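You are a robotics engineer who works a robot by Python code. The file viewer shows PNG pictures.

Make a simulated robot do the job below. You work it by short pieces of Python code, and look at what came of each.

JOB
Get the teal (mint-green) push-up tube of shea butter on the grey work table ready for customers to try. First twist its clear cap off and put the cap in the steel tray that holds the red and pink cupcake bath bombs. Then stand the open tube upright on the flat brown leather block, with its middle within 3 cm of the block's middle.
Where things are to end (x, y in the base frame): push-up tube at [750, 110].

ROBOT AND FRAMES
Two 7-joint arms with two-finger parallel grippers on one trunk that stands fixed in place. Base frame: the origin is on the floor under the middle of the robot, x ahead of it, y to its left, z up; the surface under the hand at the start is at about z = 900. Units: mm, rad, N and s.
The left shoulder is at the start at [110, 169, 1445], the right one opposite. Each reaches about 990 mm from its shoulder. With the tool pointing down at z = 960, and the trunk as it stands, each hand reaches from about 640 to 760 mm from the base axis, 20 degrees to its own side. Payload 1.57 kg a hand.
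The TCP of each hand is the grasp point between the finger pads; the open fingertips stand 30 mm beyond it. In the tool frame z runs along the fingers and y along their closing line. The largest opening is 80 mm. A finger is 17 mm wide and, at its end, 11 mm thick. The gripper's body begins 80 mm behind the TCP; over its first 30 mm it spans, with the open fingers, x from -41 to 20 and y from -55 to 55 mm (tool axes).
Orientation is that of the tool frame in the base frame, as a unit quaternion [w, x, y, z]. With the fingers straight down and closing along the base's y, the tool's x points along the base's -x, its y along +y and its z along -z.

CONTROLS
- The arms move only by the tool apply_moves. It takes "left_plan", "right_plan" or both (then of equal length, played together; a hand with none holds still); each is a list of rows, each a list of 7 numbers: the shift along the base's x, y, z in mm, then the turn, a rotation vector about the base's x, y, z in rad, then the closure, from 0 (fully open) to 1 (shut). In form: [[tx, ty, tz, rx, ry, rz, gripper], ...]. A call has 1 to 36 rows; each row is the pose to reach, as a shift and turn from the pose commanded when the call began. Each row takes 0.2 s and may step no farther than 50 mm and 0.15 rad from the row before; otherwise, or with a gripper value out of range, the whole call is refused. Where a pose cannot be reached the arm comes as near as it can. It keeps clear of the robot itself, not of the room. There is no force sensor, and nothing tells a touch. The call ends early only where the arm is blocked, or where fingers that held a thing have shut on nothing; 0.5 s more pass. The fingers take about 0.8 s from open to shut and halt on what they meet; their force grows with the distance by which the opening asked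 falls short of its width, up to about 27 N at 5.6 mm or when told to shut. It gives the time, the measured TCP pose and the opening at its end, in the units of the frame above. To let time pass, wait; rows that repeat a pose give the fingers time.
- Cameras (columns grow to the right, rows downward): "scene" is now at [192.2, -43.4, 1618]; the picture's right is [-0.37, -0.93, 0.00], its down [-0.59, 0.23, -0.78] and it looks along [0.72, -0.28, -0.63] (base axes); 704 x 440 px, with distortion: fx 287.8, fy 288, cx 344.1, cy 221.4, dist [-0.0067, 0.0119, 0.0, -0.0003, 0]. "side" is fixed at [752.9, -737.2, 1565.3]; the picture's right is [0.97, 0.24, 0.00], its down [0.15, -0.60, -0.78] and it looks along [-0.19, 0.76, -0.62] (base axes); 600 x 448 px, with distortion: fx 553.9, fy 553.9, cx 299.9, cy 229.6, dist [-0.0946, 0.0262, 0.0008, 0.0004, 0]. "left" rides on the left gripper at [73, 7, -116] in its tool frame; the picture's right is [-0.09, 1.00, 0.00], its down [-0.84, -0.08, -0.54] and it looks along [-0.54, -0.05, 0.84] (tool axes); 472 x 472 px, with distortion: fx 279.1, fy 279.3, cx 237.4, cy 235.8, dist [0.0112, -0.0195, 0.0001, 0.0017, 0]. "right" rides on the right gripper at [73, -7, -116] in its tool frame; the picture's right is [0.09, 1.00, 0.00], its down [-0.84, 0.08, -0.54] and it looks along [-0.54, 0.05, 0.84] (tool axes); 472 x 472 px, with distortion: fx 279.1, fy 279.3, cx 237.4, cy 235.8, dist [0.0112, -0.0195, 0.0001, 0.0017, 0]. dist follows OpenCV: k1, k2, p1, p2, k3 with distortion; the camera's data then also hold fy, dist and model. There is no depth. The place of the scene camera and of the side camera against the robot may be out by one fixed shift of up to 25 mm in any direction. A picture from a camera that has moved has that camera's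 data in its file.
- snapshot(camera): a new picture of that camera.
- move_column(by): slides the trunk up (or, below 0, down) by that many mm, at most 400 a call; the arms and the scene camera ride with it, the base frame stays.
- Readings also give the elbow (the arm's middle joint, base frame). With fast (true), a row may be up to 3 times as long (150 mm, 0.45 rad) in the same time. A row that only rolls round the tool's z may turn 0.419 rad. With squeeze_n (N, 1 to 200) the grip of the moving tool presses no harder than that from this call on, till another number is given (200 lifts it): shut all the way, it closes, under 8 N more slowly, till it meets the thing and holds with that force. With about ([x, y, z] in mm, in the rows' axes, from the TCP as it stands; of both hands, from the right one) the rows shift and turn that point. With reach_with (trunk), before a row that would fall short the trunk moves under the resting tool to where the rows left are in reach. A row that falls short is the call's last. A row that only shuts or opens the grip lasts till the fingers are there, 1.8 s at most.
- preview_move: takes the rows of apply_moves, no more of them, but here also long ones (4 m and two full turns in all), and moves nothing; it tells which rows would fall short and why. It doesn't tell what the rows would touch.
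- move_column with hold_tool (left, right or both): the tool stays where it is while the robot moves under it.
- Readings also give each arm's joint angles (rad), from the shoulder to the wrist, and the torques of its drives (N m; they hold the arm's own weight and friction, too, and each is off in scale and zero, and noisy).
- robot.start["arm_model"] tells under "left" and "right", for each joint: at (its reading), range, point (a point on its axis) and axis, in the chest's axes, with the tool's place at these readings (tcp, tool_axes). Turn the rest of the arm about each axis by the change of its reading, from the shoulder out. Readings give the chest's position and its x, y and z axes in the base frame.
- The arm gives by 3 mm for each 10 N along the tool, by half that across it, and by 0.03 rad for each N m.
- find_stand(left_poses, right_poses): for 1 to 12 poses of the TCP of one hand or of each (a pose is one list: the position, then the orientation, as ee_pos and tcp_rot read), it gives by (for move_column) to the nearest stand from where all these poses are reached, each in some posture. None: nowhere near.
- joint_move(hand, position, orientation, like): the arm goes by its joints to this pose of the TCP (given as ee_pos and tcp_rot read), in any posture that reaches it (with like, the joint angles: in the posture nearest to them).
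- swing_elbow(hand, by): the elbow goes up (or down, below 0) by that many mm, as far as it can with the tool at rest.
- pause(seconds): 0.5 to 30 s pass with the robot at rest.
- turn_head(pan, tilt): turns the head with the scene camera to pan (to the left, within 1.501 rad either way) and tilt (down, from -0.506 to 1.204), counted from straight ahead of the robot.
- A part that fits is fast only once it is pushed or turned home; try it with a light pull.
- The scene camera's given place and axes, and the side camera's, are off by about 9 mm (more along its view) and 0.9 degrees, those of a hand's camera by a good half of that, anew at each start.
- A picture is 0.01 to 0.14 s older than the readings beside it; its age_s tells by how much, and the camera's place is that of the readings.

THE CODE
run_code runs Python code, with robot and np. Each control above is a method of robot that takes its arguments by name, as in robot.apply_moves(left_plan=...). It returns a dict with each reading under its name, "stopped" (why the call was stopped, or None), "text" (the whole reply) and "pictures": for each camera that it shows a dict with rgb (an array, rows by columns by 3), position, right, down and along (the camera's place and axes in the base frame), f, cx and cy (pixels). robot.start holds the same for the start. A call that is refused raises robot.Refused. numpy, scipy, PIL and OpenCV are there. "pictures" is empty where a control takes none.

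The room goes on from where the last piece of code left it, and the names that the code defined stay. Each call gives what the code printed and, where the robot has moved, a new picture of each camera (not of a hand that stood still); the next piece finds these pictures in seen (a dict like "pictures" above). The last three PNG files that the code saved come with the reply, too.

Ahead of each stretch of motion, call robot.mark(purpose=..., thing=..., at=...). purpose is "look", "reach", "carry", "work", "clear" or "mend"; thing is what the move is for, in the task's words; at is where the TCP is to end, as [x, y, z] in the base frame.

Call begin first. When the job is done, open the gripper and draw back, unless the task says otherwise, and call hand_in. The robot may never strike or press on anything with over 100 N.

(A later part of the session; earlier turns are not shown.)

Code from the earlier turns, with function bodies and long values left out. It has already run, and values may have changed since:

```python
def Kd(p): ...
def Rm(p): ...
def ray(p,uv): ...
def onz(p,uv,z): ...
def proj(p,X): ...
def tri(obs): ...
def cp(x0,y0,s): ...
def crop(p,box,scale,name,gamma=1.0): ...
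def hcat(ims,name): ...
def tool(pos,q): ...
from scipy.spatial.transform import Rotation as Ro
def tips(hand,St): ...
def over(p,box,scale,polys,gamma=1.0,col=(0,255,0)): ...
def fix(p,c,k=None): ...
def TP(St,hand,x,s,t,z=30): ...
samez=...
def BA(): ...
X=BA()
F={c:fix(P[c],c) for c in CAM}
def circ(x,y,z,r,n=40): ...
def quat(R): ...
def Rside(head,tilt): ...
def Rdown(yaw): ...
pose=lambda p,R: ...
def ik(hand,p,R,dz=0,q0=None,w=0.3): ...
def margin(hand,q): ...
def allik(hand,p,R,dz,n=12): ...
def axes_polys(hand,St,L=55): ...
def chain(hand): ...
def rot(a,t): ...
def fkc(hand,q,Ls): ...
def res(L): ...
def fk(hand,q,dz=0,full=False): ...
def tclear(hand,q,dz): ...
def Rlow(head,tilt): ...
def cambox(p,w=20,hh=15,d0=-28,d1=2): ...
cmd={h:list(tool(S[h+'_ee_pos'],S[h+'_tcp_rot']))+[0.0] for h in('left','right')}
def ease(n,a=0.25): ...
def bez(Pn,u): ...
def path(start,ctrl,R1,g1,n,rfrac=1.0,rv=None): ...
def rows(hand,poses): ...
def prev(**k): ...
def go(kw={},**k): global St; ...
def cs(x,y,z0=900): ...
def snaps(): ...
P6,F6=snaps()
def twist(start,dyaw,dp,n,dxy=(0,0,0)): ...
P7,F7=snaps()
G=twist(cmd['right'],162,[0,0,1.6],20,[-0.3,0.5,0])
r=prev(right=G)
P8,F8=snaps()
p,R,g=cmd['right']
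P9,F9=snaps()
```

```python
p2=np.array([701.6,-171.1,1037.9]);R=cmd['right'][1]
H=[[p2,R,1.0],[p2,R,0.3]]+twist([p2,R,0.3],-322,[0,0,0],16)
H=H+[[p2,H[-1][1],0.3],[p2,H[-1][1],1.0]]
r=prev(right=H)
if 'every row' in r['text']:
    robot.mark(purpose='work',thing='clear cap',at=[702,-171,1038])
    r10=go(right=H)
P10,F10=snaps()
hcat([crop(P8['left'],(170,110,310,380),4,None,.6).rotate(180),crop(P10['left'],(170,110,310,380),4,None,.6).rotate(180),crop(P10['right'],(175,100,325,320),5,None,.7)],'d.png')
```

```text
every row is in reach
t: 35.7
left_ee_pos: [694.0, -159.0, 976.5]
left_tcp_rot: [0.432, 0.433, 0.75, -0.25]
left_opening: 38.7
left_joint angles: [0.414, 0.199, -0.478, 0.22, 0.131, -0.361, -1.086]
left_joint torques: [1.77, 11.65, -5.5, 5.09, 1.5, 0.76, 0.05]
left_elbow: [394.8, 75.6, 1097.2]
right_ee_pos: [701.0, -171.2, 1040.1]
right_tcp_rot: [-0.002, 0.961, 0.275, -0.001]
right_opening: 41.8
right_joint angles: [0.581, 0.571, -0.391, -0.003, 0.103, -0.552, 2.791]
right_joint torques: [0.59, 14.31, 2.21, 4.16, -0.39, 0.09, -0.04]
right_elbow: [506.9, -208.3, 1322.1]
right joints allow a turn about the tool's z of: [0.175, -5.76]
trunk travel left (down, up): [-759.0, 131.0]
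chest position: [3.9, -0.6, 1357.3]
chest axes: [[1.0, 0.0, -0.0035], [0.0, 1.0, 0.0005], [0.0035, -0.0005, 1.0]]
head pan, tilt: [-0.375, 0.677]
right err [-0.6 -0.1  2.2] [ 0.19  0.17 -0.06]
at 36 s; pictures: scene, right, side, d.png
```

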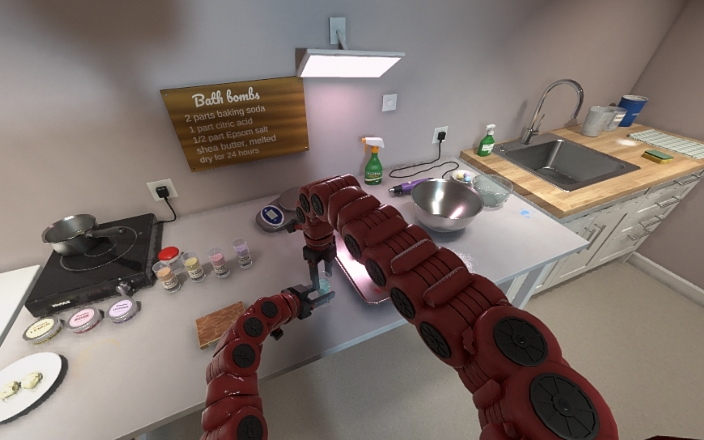

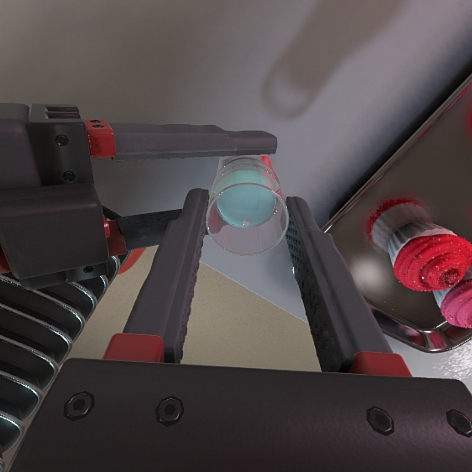

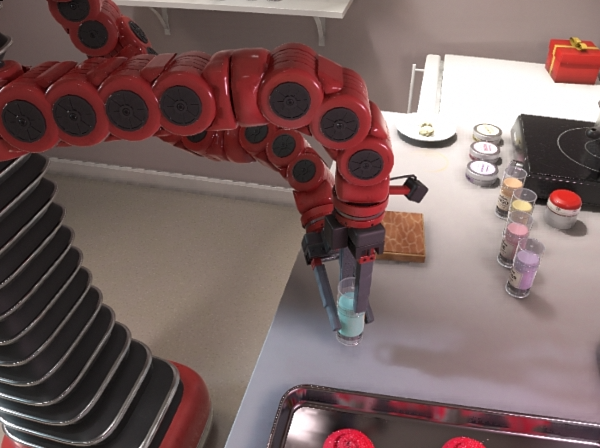

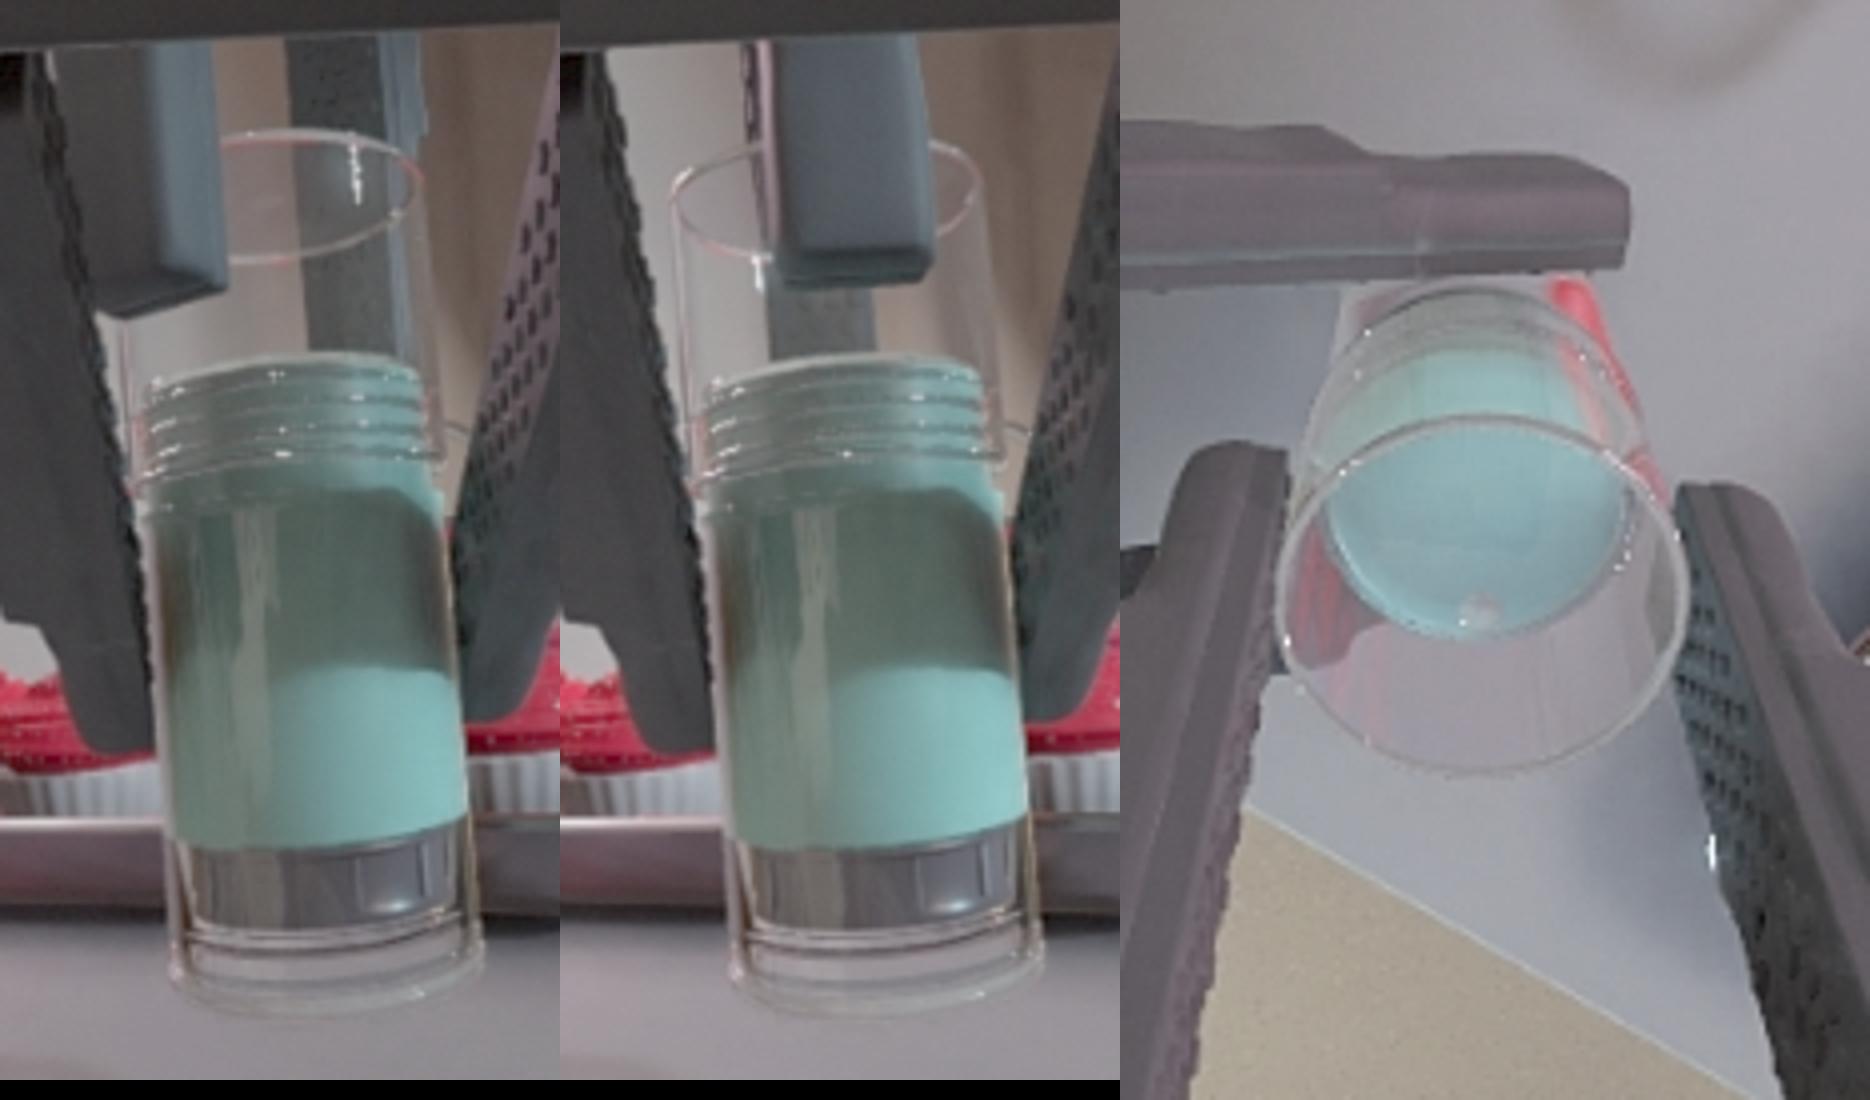

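```python
G=twist(cmd['right'],145,[0,0,3.3],18)
r=prev(right=G)
if 'every row' in r['text']:
    r11=go(right=G)
P11,F11=snaps()
hcat([crop(P10['left'],(170,110,310,380),4,None,.6).rotate(180),crop(P11['left'],(170,110,310,380),4,None,.6).rotate(180),crop(P11['right'],(175,100,325,320),5,None,.7)],'d.png')
```

```text
every row is in reach
t: 39.7
left_ee_pos: [693.8, -158.6, 976.6]
left_tcp_rot: [0.433, 0.433, 0.75, -0.251]
left_opening: 38.7
left_joint angles: [0.414, 0.197, -0.478, 0.22, 0.131, -0.361, -1.087]
left_joint torques: [1.39, 11.88, -6.69, 4.14, 1.63, 0.97, -0.07]
left_elbow: [394.8, 75.6, 1097.2]
right_ee_pos: [700.0, -171.9, 1041.6]
right_tcp_rot: [-0.001, 0.029, 1.0, 0.001]
right_opening: 41.8
right_joint angles: [0.597, 0.557, -0.401, 0.019, 0.072, -0.569, 0.269]
right_joint torques: [-0.33, 13.15, 0.87, 3.76, -0.09, -0.47, -0.1]
right_elbow: [506.4, -212.7, 1317.0]
right joints allow a turn about the tool's z of: [2.793, -3.142]
trunk travel left (down, up): [-759.0, 131.0]
chest position: [3.8, -0.7, 1357.3]
chest axes: [[1.0, 0.0, -0.0034], [0.0, 1.0, 0.0006], [0.0034, -0.0006, 1.0]]
head pan, tilt: [-0.375, 0.677]
right err [-1.6 -0.8  0.4] [ 0.12  0.11 -0.32]
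at 40 s; pictures: scene, right, side, d.png
```

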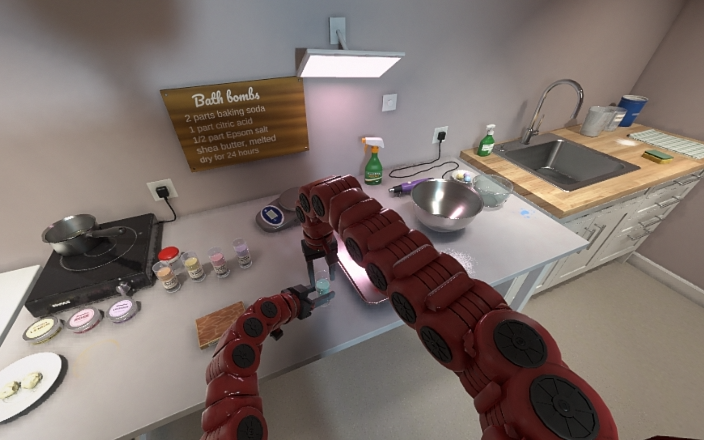

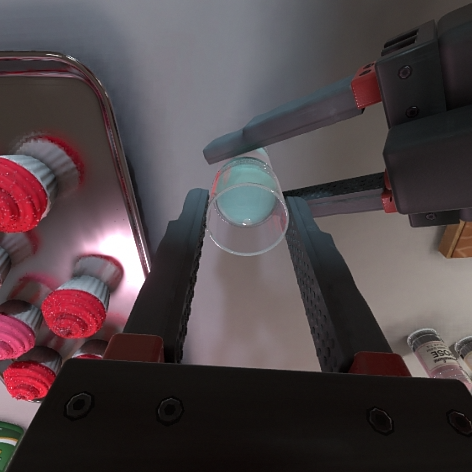

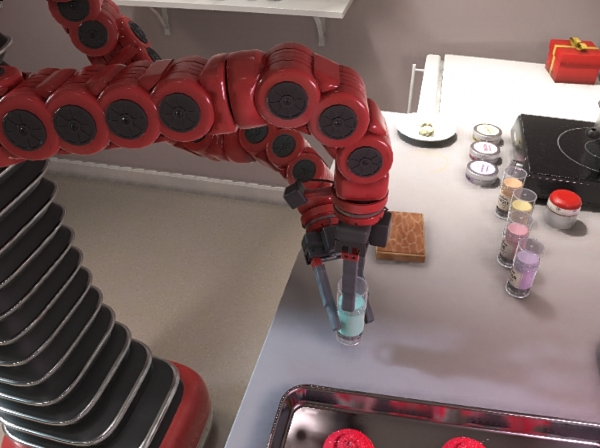

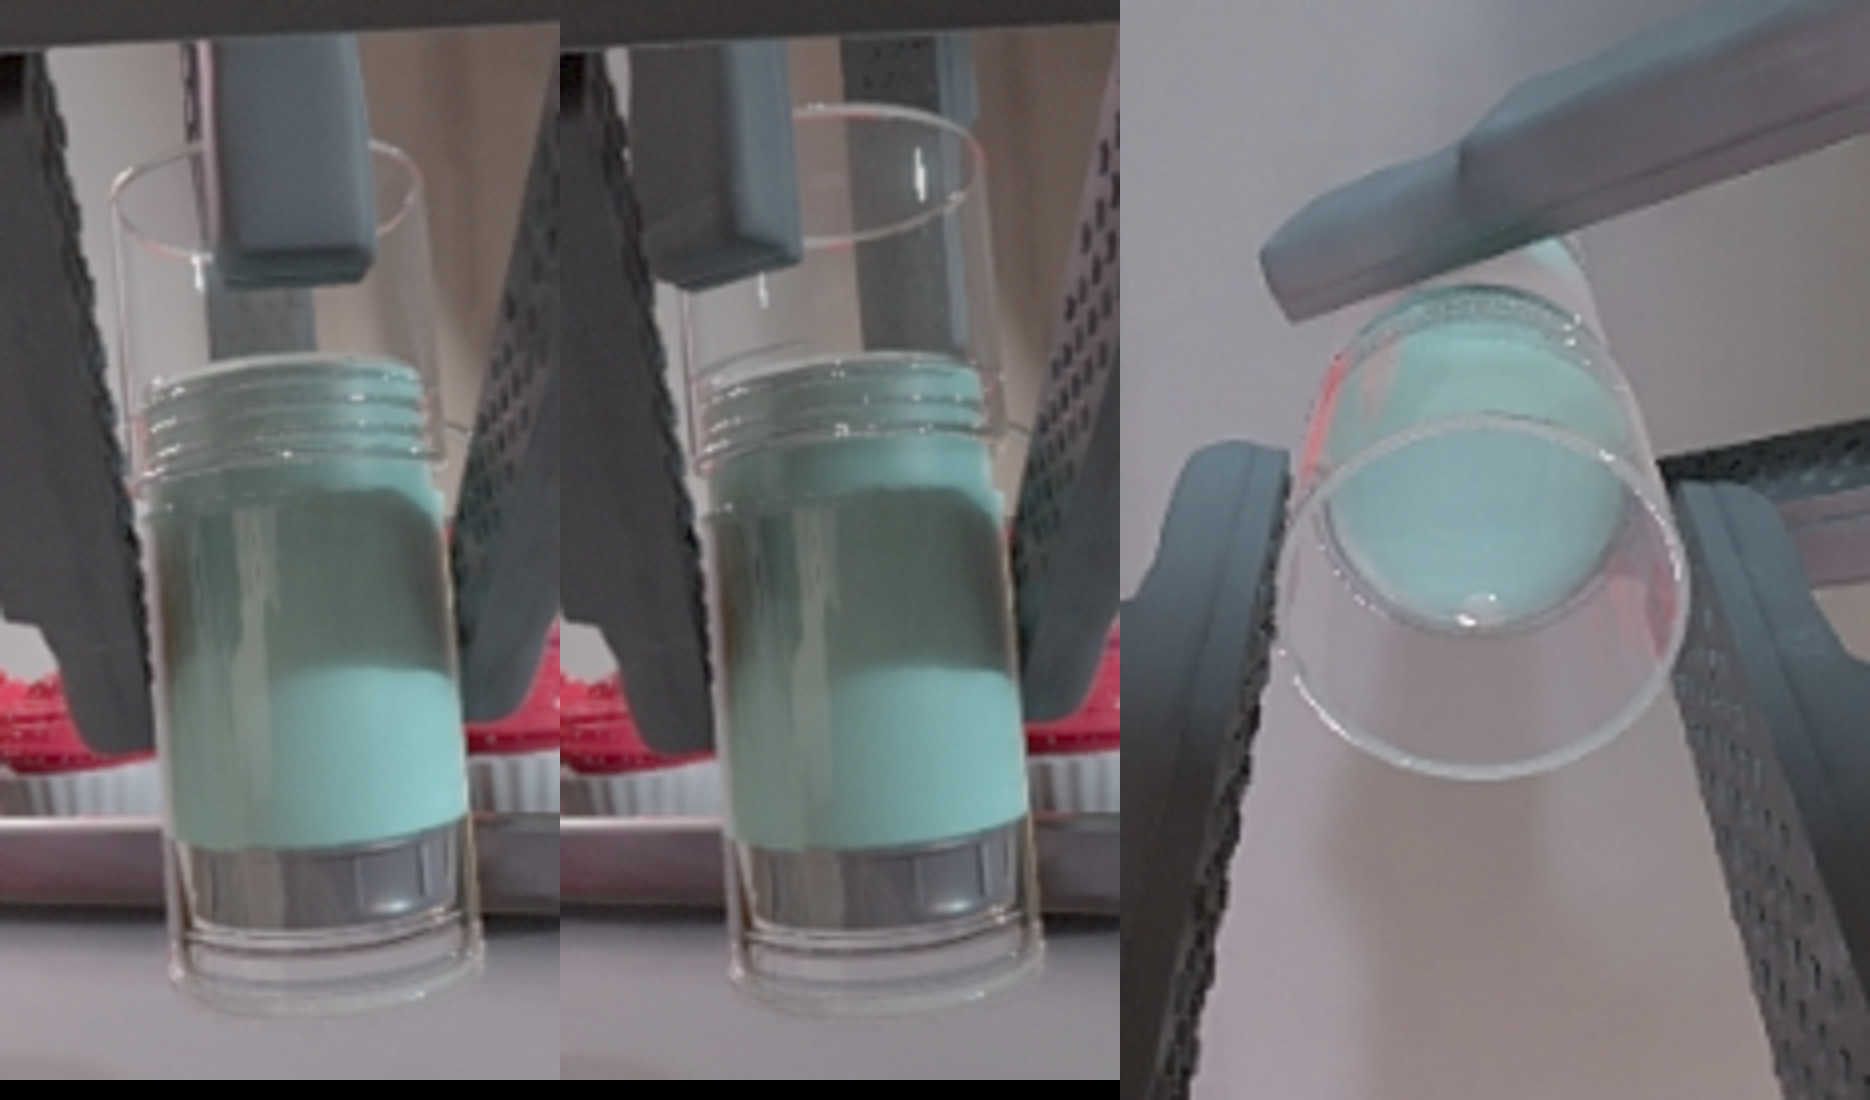

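```python
def foot(x,y,yaw,op,zt):
    R=Rdown(yaw);p=np.array([x,y,zt+30.])
    return [[p+R@np.array([a,s*b,30]) for a,b in [(-8.5,op/2),(8.5,op/2),(8.5,op/2+12),(-8.5,op/2+12)]] for s in(-1,1)]
cx,cy=688,-322
O=[circ(cx,cy,903,21.5),circ(734,-370,942,30)]+foot(cx,cy,-45,56,922)
hcat([over(F11['right'],(0,20,200,300),4,O,.6),over(F8['right'],(340,0,472,260),4,O,.6)],'a.png')
hcat([over(F11['side'],(255,370,400,448),6,O,.6),over(F['scene'],(335,250,415,315),12,O,.7)],'b.png')
```

```text
at 40 s; pictures: a.png, b.png
```

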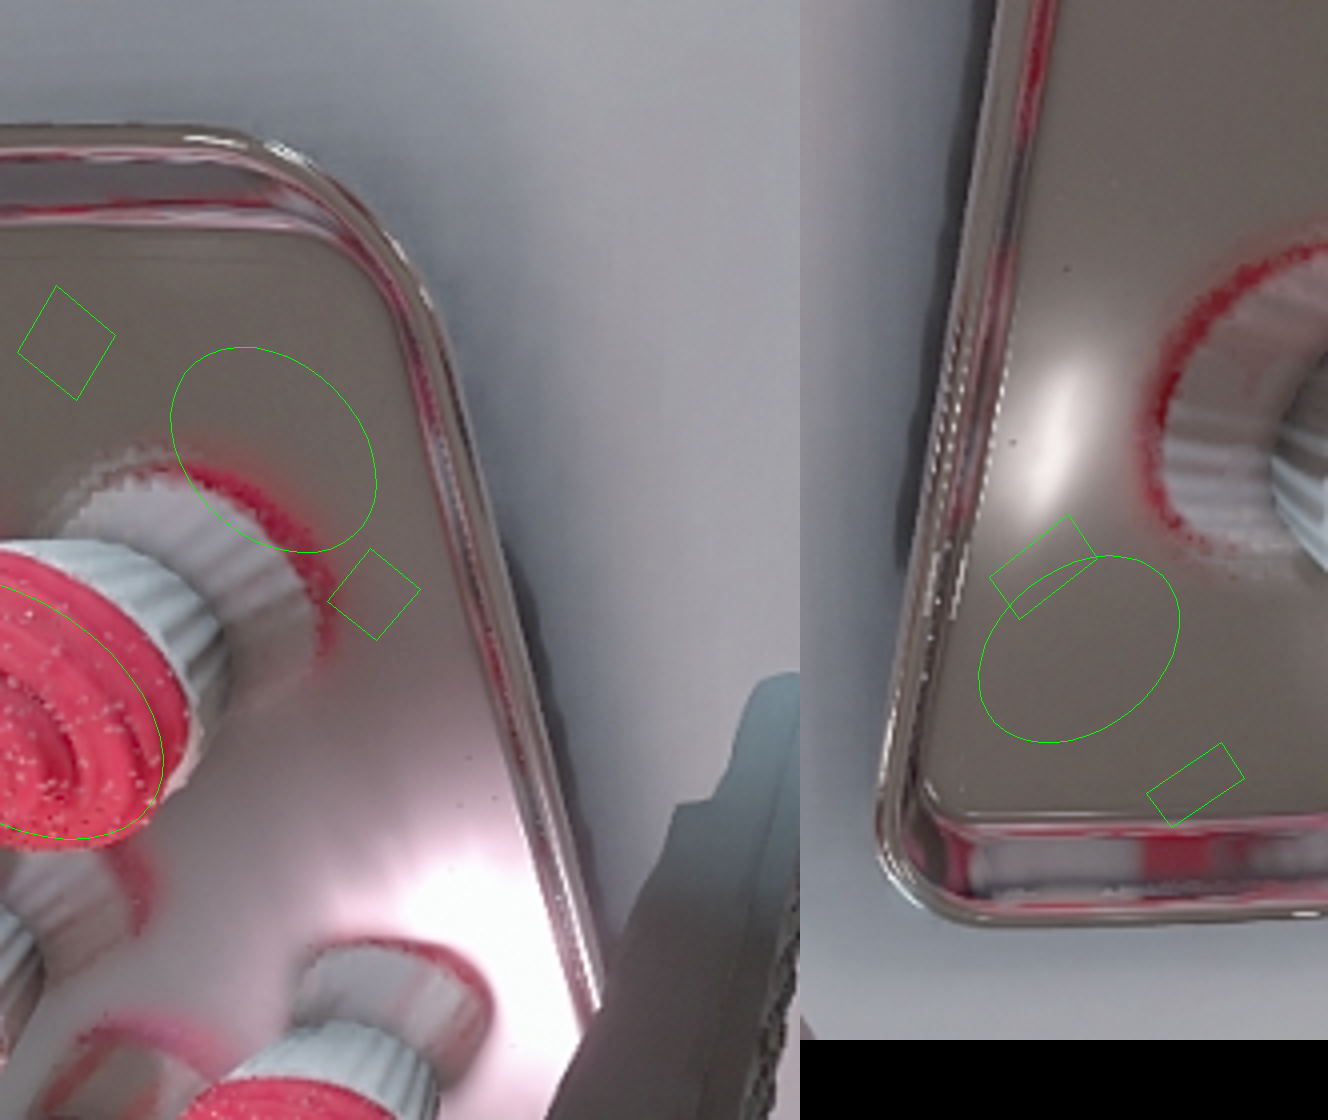

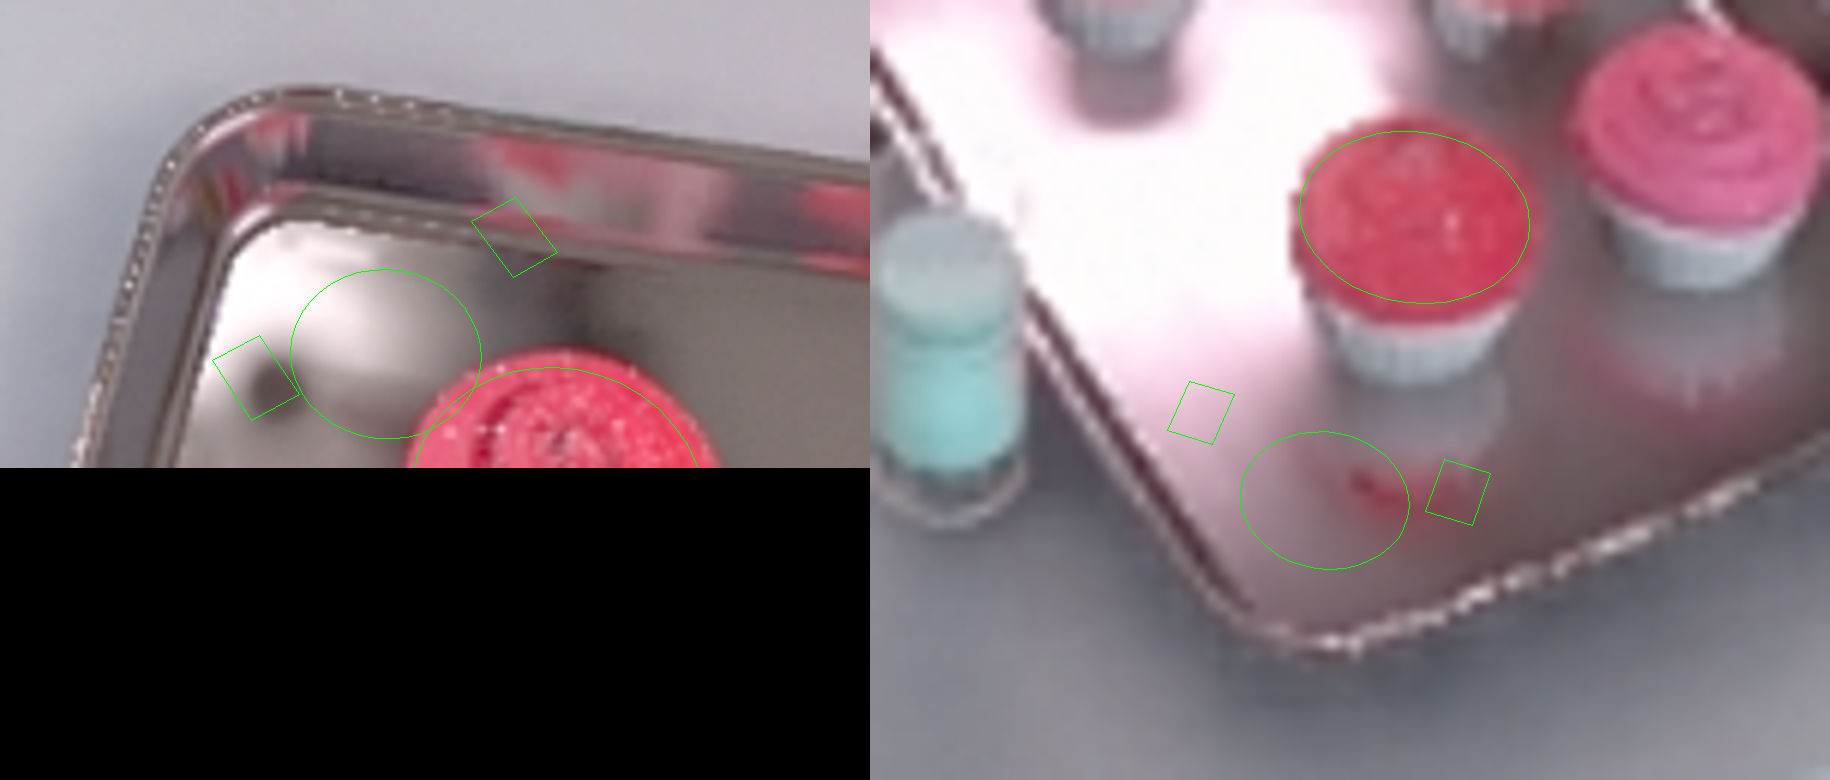

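```python
pT=np.array([687,-321,951.5])
robot.mark(purpose='carry',thing='clear cap',at=[float(v) for v in pT])
p,R,g=cmd['right']
r12=go(right=[[p+[0,0,2],R,g],[p+[0,0,6],R,g]])
free=r12['left_joint torques'][1]>8.5 and r12['right_joint torques'][1]<17.5
print('free',free)
if free:
    p,R,g=cmd['right']
    J=[[p+[0,0,6],R,g],[p+[0,0,15],R,g]]
    J+=path(J[-1],[p+[0,-10,40],[692,-321,1075],[687,-321,1030],pT+[0,0,22]],Rdown(-45),1.0,13)[1:]
    r=prev(right=J)
    if 'every row' in r['text']:
        r13=go(right=J)
P13,F13=snaps()
pr=np.array(St['right_ee_pos'])
O=[circ(pr[0],pr[1],903,21.5),circ(pr[0],pr[1],pr[2]-48.8,21.5),circ(pr[0],pr[1],pr[2]-11,21)]
hcat([crop(P13['left'],(170,110,310,380),3,None,.6).rotate(180),over(F13['right'],(150,80,350,320),4,O,.7),over(F13['side'],(280,360,380,448),6,O,.7)],'d.png')
```

```text
t: 40.5
left_ee_pos: [693.7, -158.9, 976.9]
left_tcp_rot: [0.433, 0.433, 0.75, -0.251]
left_opening: 38.7
left_joint angles: [0.414, 0.197, -0.478, 0.22, 0.131, -0.361, -1.087]
left_joint torques: [0.83, 11.38, -5.94, 3.57, 1.42, 0.7, 0.03]
left_elbow: [395.9, 75.6, 1097.5]
right_ee_pos: [700.1, -170.6, 1048.0]
right_tcp_rot: [-0.001, 0.029, 1.0, 0.001]
right_opening: 41.8
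right_joint angles: [0.599, 0.559, -0.401, 0.023, 0.075, -0.576, 0.269]
right_joint torques: [-0.23, 13.24, 1.0, 4.36, -0.05, 0.09, -0.07]
right_elbow: [507.1, -210.8, 1321.1]
right joints allow a turn about the tool's z of: [2.793, -3.142]
trunk travel left (down, up): [-759.0, 131.0]
chest position: [3.7, -0.7, 1357.3]
chest axes: [[1.0, 0.0, -0.0033], [0.0, 1.0, 0.0006], [0.0033, -0.0006, 1.0]]
head pan, tilt: [-0.375, 0.677]
right err [-1.5  0.5  0.8] [ 0.12  0.11 -0.32]
free True
every row is in reach
t: 43.8
left_ee_pos: [693.8, -159.1, 976.8]
left_tcp_rot: [0.433, 0.433, 0.75, -0.251]
left_opening: 38.7
left_joint angles: [0.389, 0.199, -0.463, 0.225, 0.152, -0.363, -1.086]
left_joint torques: [1.31, 11.5, -6.62, 3.36, 1.53, 0.55, -0.05]
left_elbow: [394.2, 77.5, 1098.1]
right_ee_pos: [684.6, -321.1, 975.1]
right_tcp_rot: [0.001, 0.383, 0.924, -0.003]
right_opening: 41.8
right_joint angles: [0.742, 0.513, -0.33, 0.003, -0.024, -0.518, 0.703]
right_joint torques: [0.24, 14.34, -0.06, 4.37, 0.03, -0.13, -0.08]
right_elbow: [490.4, -303.7, 1272.5]
right joints allow a turn about the tool's z of: [2.443, -3.665]
trunk travel left (down, up): [-759.0, 131.0]
chest position: [4.3, -0.7, 1361.0]
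chest axes: [[1.0, -0.0001, -0.0034], [0.0001, 1.0, 0.0009], [0.0034, -0.0009, 1.0]]
head pan, tilt: [-0.375, 0.677]
right err [-2.4 -0.1  1.6] [-0.36  0.03 -0.03]
at 44 s; pictures: scene, right, side, d.png
```

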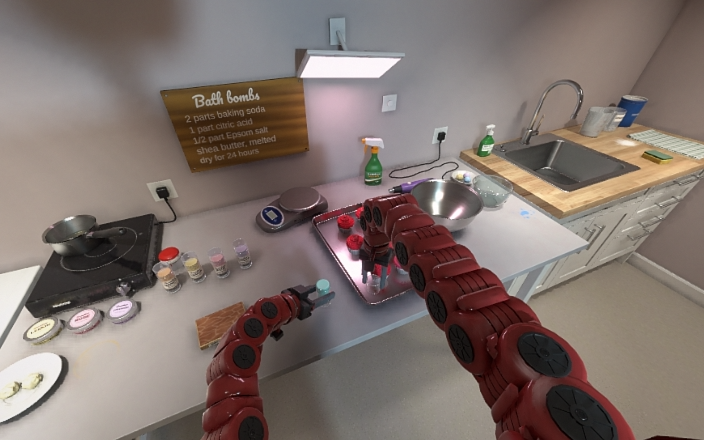

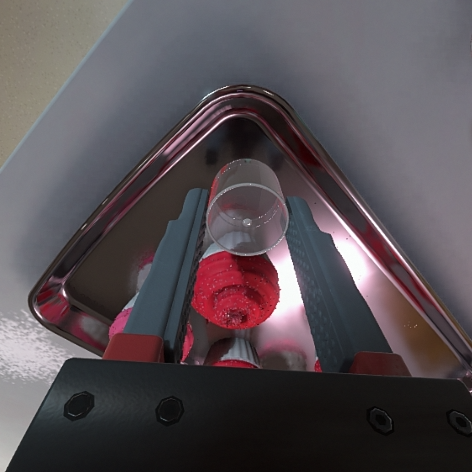

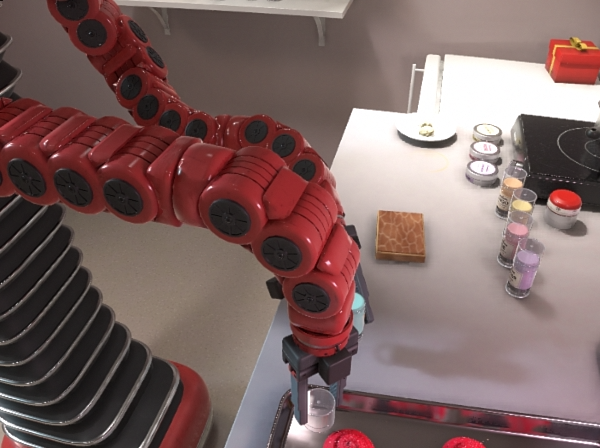

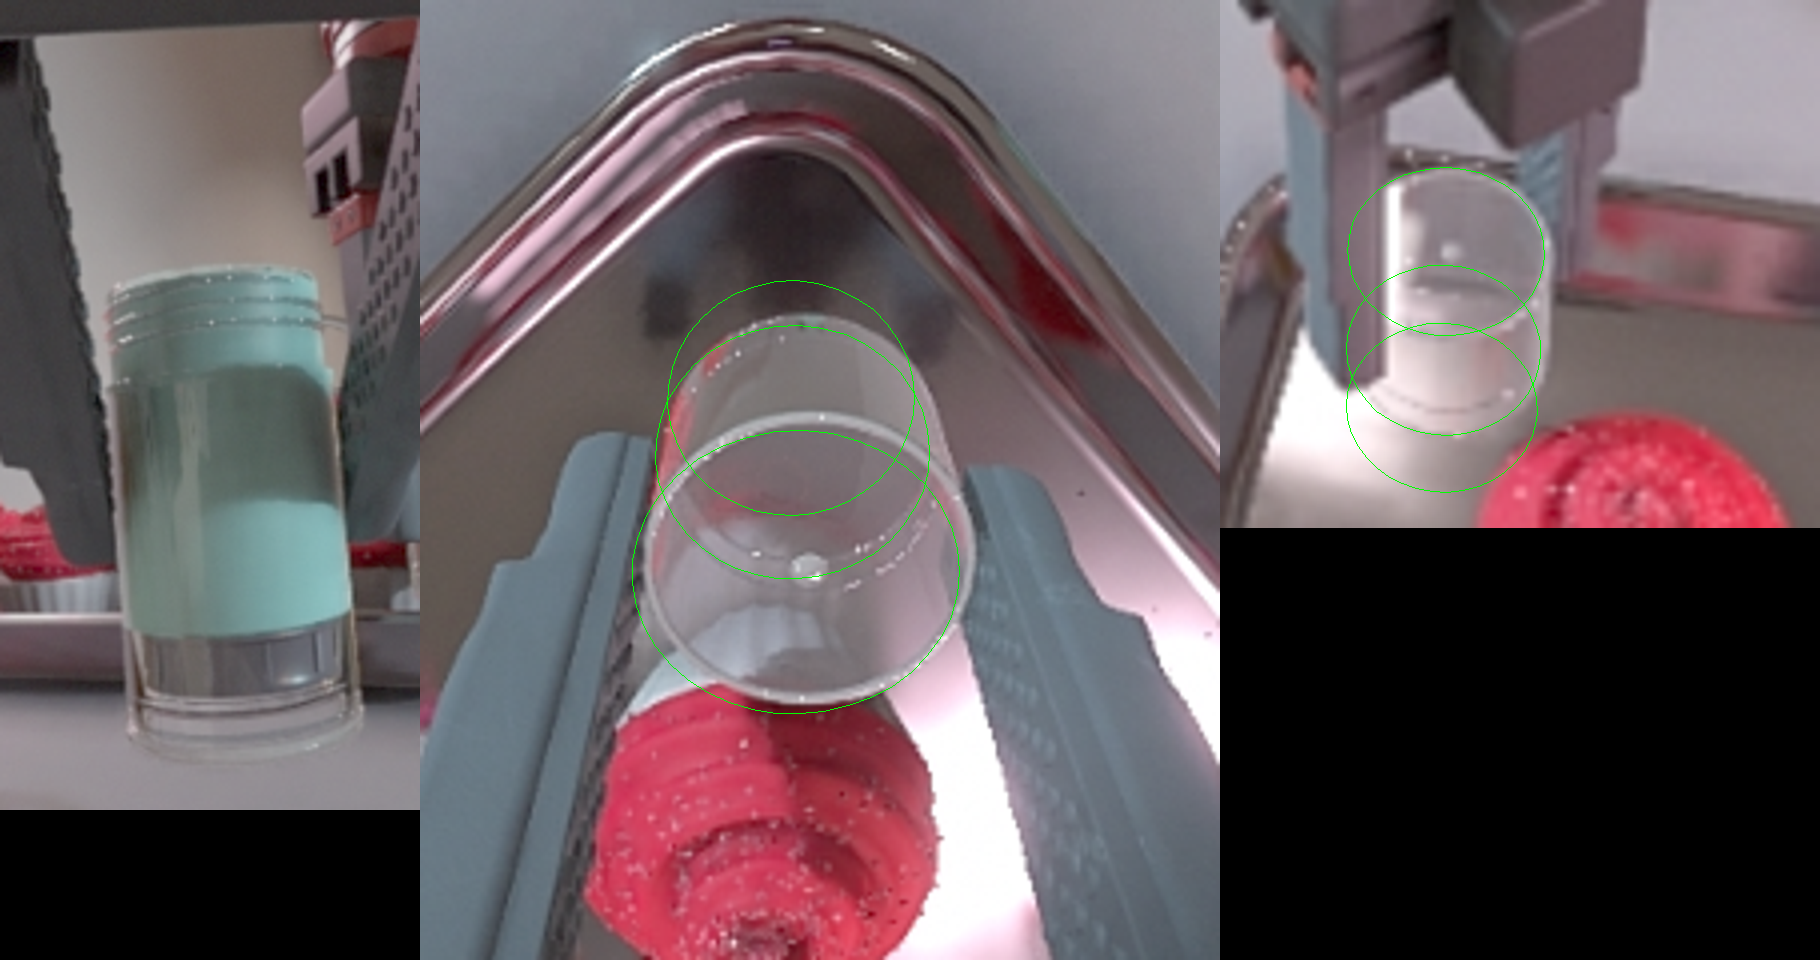

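```python
p,R,g=cmd['right'];pT=np.array([687.5,-321.5,951.0])
r14=go(right=[[pT+[0,0,d],R,g] for d in(17,9,4,1.5,0)])
```

```text
t: 45.1
left_ee_pos: [693.6, -159.0, 976.9]
left_tcp_rot: [0.433, 0.433, 0.75, -0.251]
left_opening: 38.7
left_joint angles: [0.389, 0.199, -0.463, 0.225, 0.154, -0.363, -1.086]
left_joint torques: [0.9, 11.56, -6.47, 3.4, 1.53, 0.64, -0.05]
left_elbow: [394.2, 77.5, 1098.1]
right_ee_pos: [686.7, -321.3, 952.4]
right_tcp_rot: [0.001, 0.383, 0.924, -0.002]
right_opening: 41.8
right_joint angles: [0.675, 0.501, -0.284, 0.0, -0.042, -0.503, 0.679]
right_joint torques: [0.03, 12.38, 0.07, 1.65, -0.23, -0.27, -0.07]
right_elbow: [495.6, -297.9, 1255.3]
right joints allow a turn about the tool's z of: [2.443, -3.665]
trunk travel left (down, up): [-759.0, 131.0]
chest position: [4.0, -0.5, 1361.0]
chest axes: [[1.0, 0.0, -0.0032], [0.0, 1.0, 0.0007], [0.0032, -0.0007, 1.0]]
head pan, tilt: [-0.375, 0.677]
right err [-0.8  0.2  1.4] [-0.26 -0.02 -0.03]
at 45 s; pictures: scene, right, side
```

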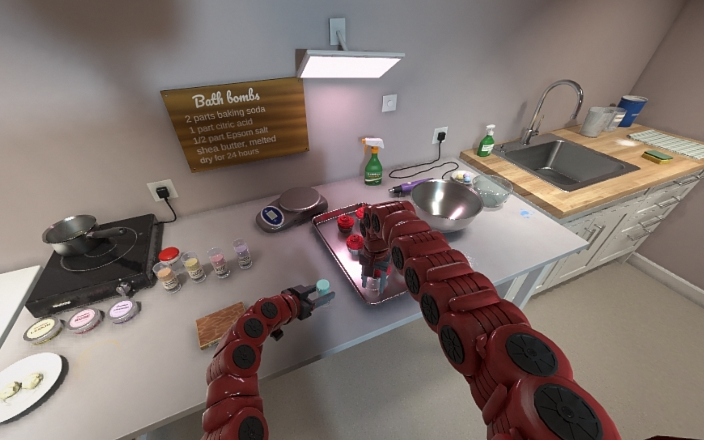

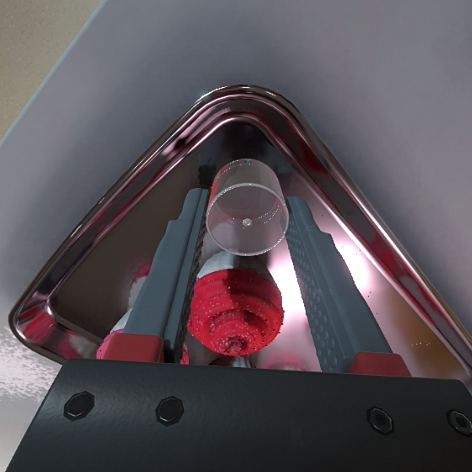

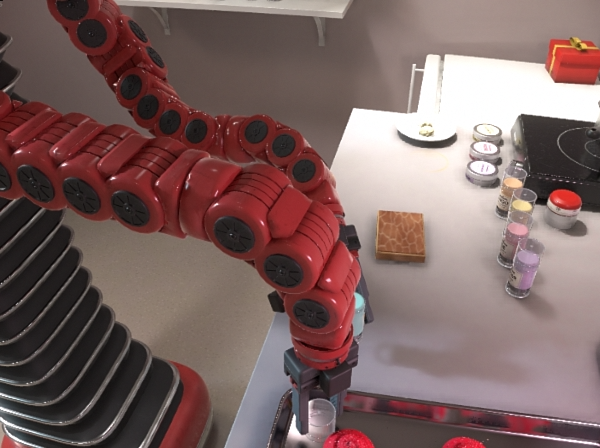

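```python
p,R,g=cmd['right'];pE=np.array([645,-375,1110.])
K=[[p,R,0.32]];K+=path(K[0],[p+[0,0,70],p+[0,0,120],pE],R,0.32,8)
for i,gg in zip((-4,-3,-2,-1),(0.24,0.16,0.08,0)):K[i][2]=gg
r=prev(right=K)
if 'every row' in r['text']:
    robot.mark(purpose='clear',thing='clear cap',at=[float(v) for v in pE])
    r15=go(right=K)
RB=Rlow(-45,30);cB=np.array([751.5,110.3,944.3+17.0]);pB=cB-14*RB[:,2]
M=path(cmd['left'],[[705,-60,1015],pB+[-3,-10,55],pB+[0,0,8]],RB,1.0,14)
Z=path([pB,RB,0.1],[pB-60*RB[:,2],pB-100*RB[:,2]+[0,0,70]],RB,0,8)
prev(left=M+[[pB,RB,1]]+Z);print(np.array([m[0] for m in M]))
```

```text
every row is in reach
t: 48.4
left_ee_pos: [693.7, -159.5, 976.8]
left_tcp_rot: [0.433, 0.433, 0.75, -0.25]
left_opening: 38.7
left_joint angles: [0.422, 0.199, -0.48, 0.215, 0.134, -0.358, -1.091]
left_joint torques: [1.13, 10.73, -6.45, 3.61, 1.58, 0.68, -0.07]
left_elbow: [394.2, 76.1, 1098.3]
right_ee_pos: [644.7, -374.9, 1111.7]
right_tcp_rot: [0.001, 0.383, 0.924, -0.001]
right_opening: 79.9
right_joint angles: [1.091, 0.579, -0.475, 0.068, 0.14, -0.644, 0.689]
right_joint torques: [0.03, 11.48, 1.37, 4.05, 0.03, 0.09, 0.02]
right_elbow: [443.5, -353.3, 1352.9]
right joints allow a turn about the tool's z of: [2.269, -3.665]
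trunk travel left (down, up): [-759.0, 131.0]
chest position: [4.0, -1.0, 1360.7]
chest axes: [[1.0, -0.0001, -0.0031], [0.0001, 1.0, 0.0011], [0.0031, -0.0011, 1.0]]
head pan, tilt: [-0.375, 0.677]
right err [-0.3  0.1  1.7] [-0.15 -0.06 -0.03]
every row is in reach
[[ 696.55 -156.75  977.61]
 [ 697.67 -145.39  981.64]
 [ 700.13 -123.94  988.22]
 [ 703.62  -97.52  994.83]
 [ 707.58  -70.66 1000.14]
 [ 711.88  -43.63 1004.19]
 [ 716.47  -16.48 1006.98]
 [ 721.3    10.72 1008.39]
 [ 726.34   37.92 1008.15]
 [ 731.56   64.97 1005.7 ]
 [ 736.84   91.2   999.7 ]
 [ 740.98  110.69  989.34]
 [ 742.63  117.79  979.82]
 [ 742.93  118.87  976.3 ]]
at 48 s; pictures: scene, right, side
```

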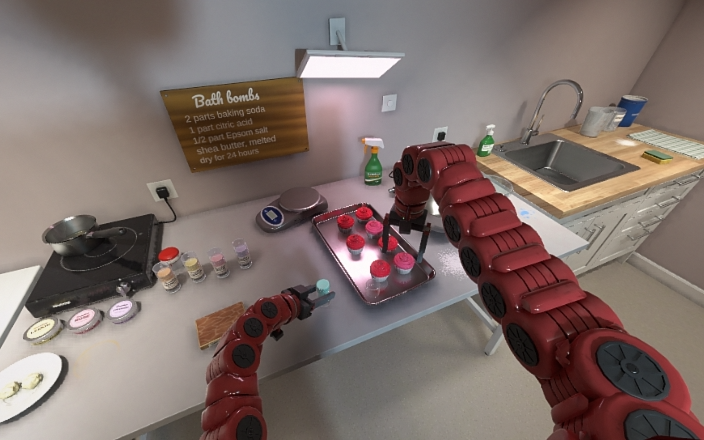

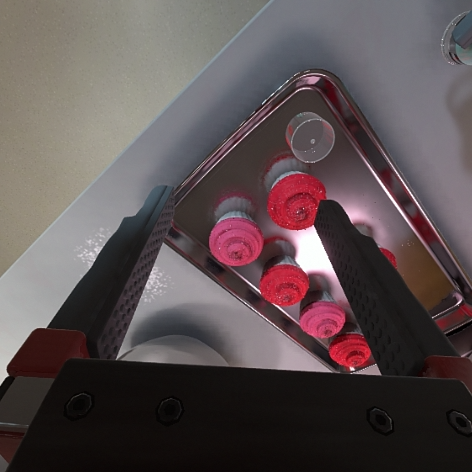

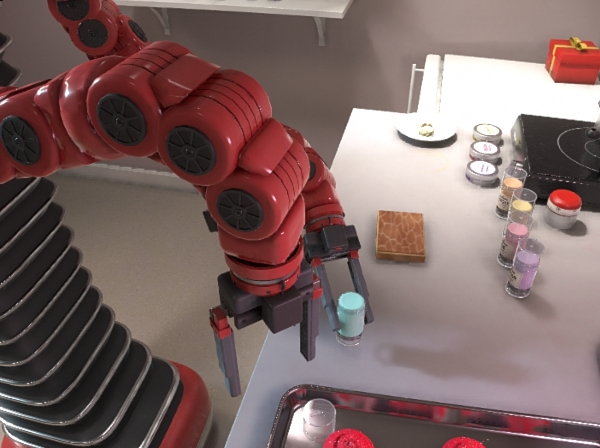

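```python
robot.mark(purpose='carry',thing='teal push-up tube',at=[float(v) for v in pB])
r16=go(left=M)
P16,F16=snaps()
pl,Rl=tool(St['left_ee_pos'],St['left_tcp_rot']);c=pl+14*Rl[:,2];print(c)
blk=[[X[k] for k in samez[0]]]
O=blk+[circ(c[0],c[1],c[2]-43.5,20.5),circ(c[0],c[1],c[2]+30.5,18),circ(750,110,918,20.5)]
hcat([over(F16['left'],(90,20,390,300),3,O,.7).rotate(180),over(F16['side'],(355,165,445,275),8,O,.9)],'d.png')
```

```text
t: 51.7
left_ee_pos: [738.4, 120.8, 976.0]
left_tcp_rot: [0.461, 0.33, 0.801, -0.192]
left_opening: 38.7
left_joint angles: [0.705, 0.19, -0.347, 0.291, 0.384, -0.469, -1.183]
left_joint torques: [1.21, 12.55, -4.48, 3.28, 1.92, 0.4, -0.01]
left_elbow: [397.9, 218.9, 1078.2]
right_ee_pos: [643.5, -375.0, 1112.1]
right_tcp_rot: [0.001, 0.383, 0.924, -0.001]
right_opening: 79.9
right_joint angles: [1.086, 0.579, -0.473, 0.068, 0.141, -0.644, 0.689]
right_joint torques: [-0.36, 11.24, 1.86, 4.46, 0.02, -0.03, -0.09]
right_elbow: [446.1, -353.2, 1350.9]
left joints allow a turn about the tool's z of: [1.92, -4.189]
trunk travel left (down, up): [-759.0, 131.0]
chest position: [4.0, -0.2, 1360.7]
chest axes: [[1.0, 0.0, -0.0032], [0.0, 1.0, 0.0005], [0.0032, -0.0005, 1.0]]
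head pan, tilt: [-0.375, 0.677]
left err [-4.53  1.93 -0.3 ] [-0.08  0.19  0.11]
[746.97 112.23 968.98]
at 52 s; pictures: scene, left, side, d.png
```

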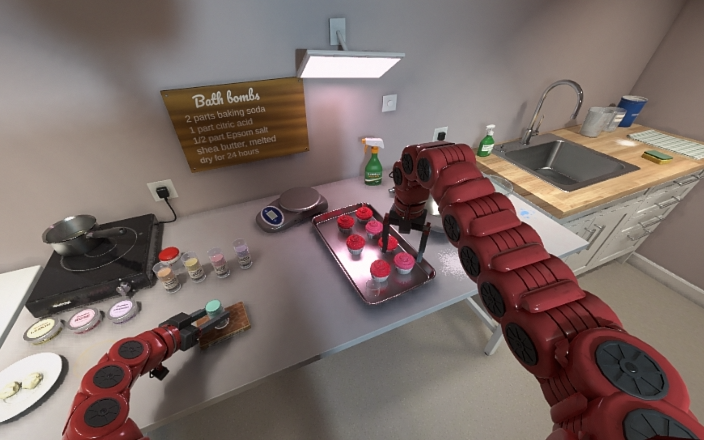

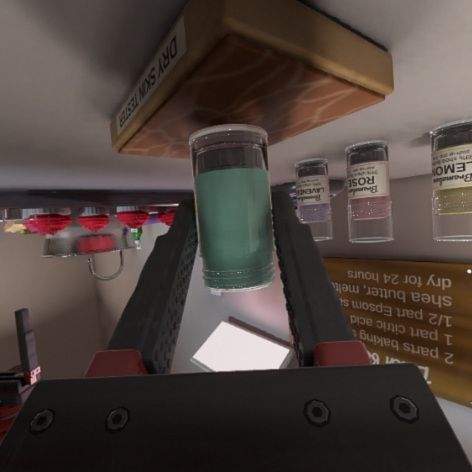

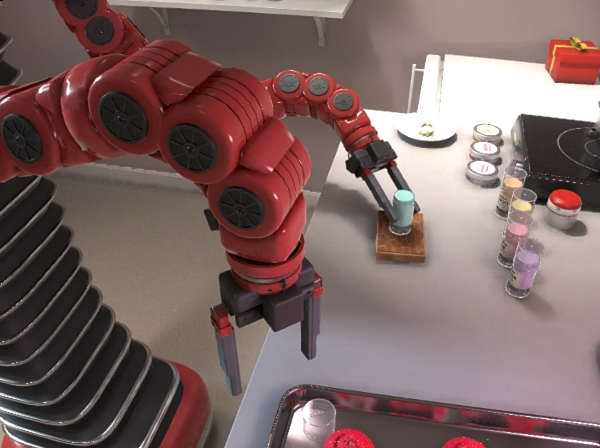

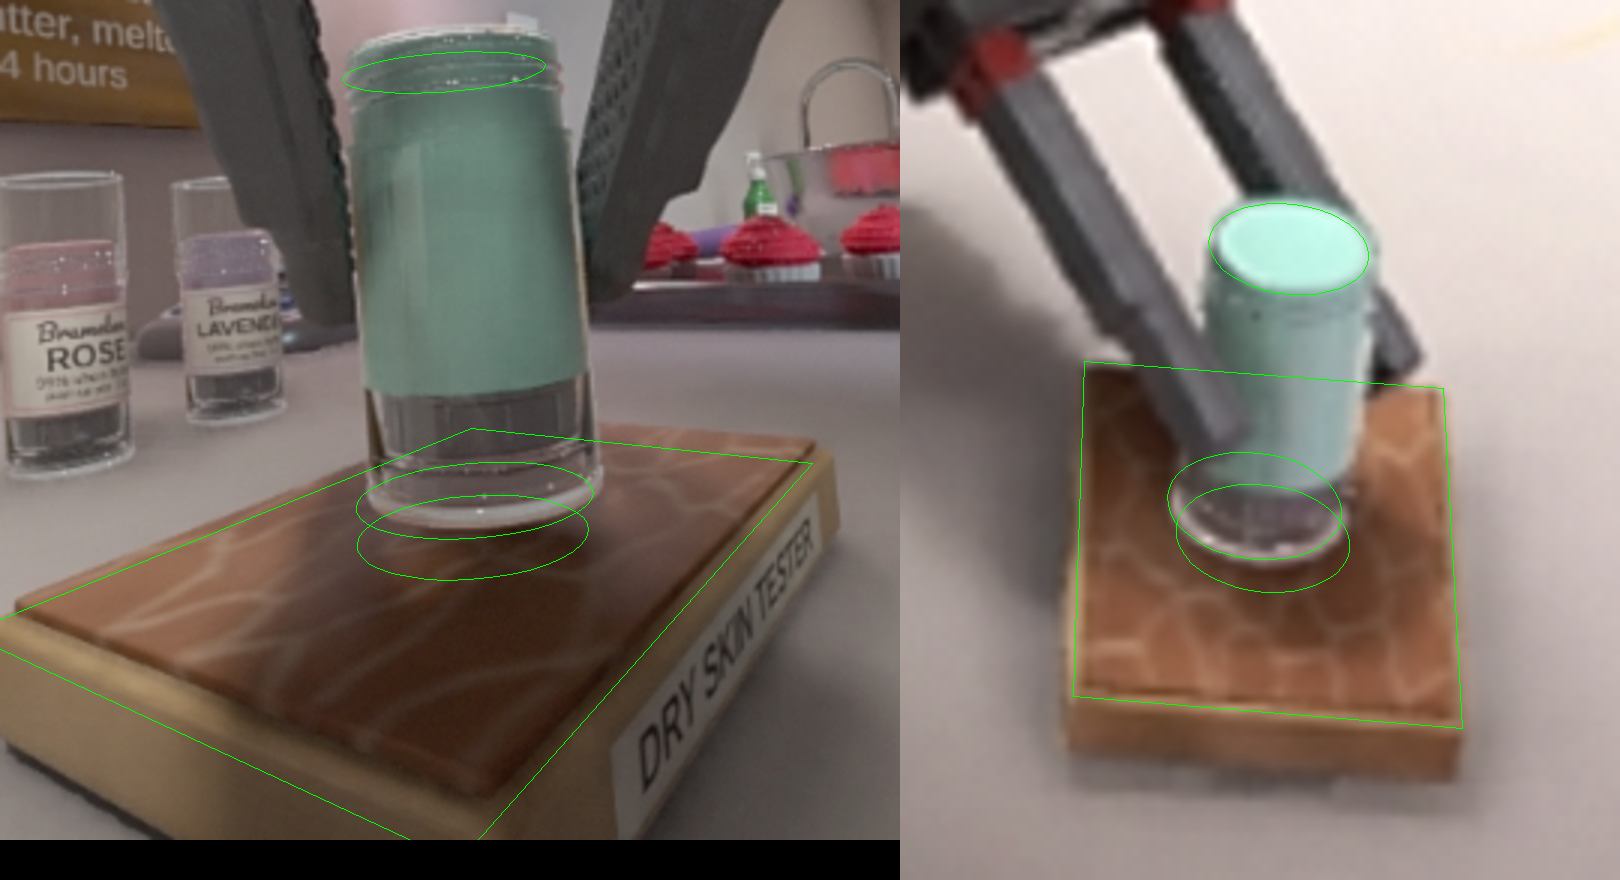

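```python
p,R,g=cmd['left']
r17=go(left=[[p+[0.7,-0.3,-2.5],R,g],[p+[1,-0.5,-4.5],R,g],[p+[1,-0.5,-5.8],R,g]])
P17,F17=snaps()
hcat([crop(P16['left'],(150,70,310,200),5,None,.7).rotate(180),crop(P17['left'],(150,70,310,200),5,None,.7).rotate(180)],'d.png')
```

```text
t: 52.5
left_ee_pos: [739.6, 121.3, 973.1]
left_tcp_rot: [0.461, 0.332, 0.8, -0.192]
left_opening: 38.7
left_joint angles: [0.709, 0.192, -0.346, 0.284, 0.394, -0.461, -1.194]
left_joint torques: [1.3, 9.48, -2.62, 0.84, 1.4, -0.16, -0.1]
left_elbow: [400.1, 223.1, 1080.3]
right_ee_pos: [643.2, -375.0, 1112.2]
right_tcp_rot: [0.001, 0.383, 0.924, -0.001]
right_opening: 79.9
right_joint angles: [1.086, 0.579, -0.473, 0.068, 0.141, -0.644, 0.689]
right_joint torques: [-0.33, 11.48, 1.96, 4.23, 0.01, -0.06, -0.03]
right_elbow: [446.1, -353.2, 1350.9]
left joints allow a turn about the tool's z of: [1.92, -4.189]
trunk travel left (down, up): [-759.0, 131.0]
chest position: [3.8, -0.3, 1360.3]
chest axes: [[1.0, 0.0, -0.0028], [0.0, 1.0, 0.0006], [0.0028, -0.0006, 1.0]]
head pan, tilt: [-0.375, 0.677]
left err [-4.33  2.93  2.6 ] [ 0.    0.09 -0.11]
at 53 s; pictures: scene, left, side, d.png
```

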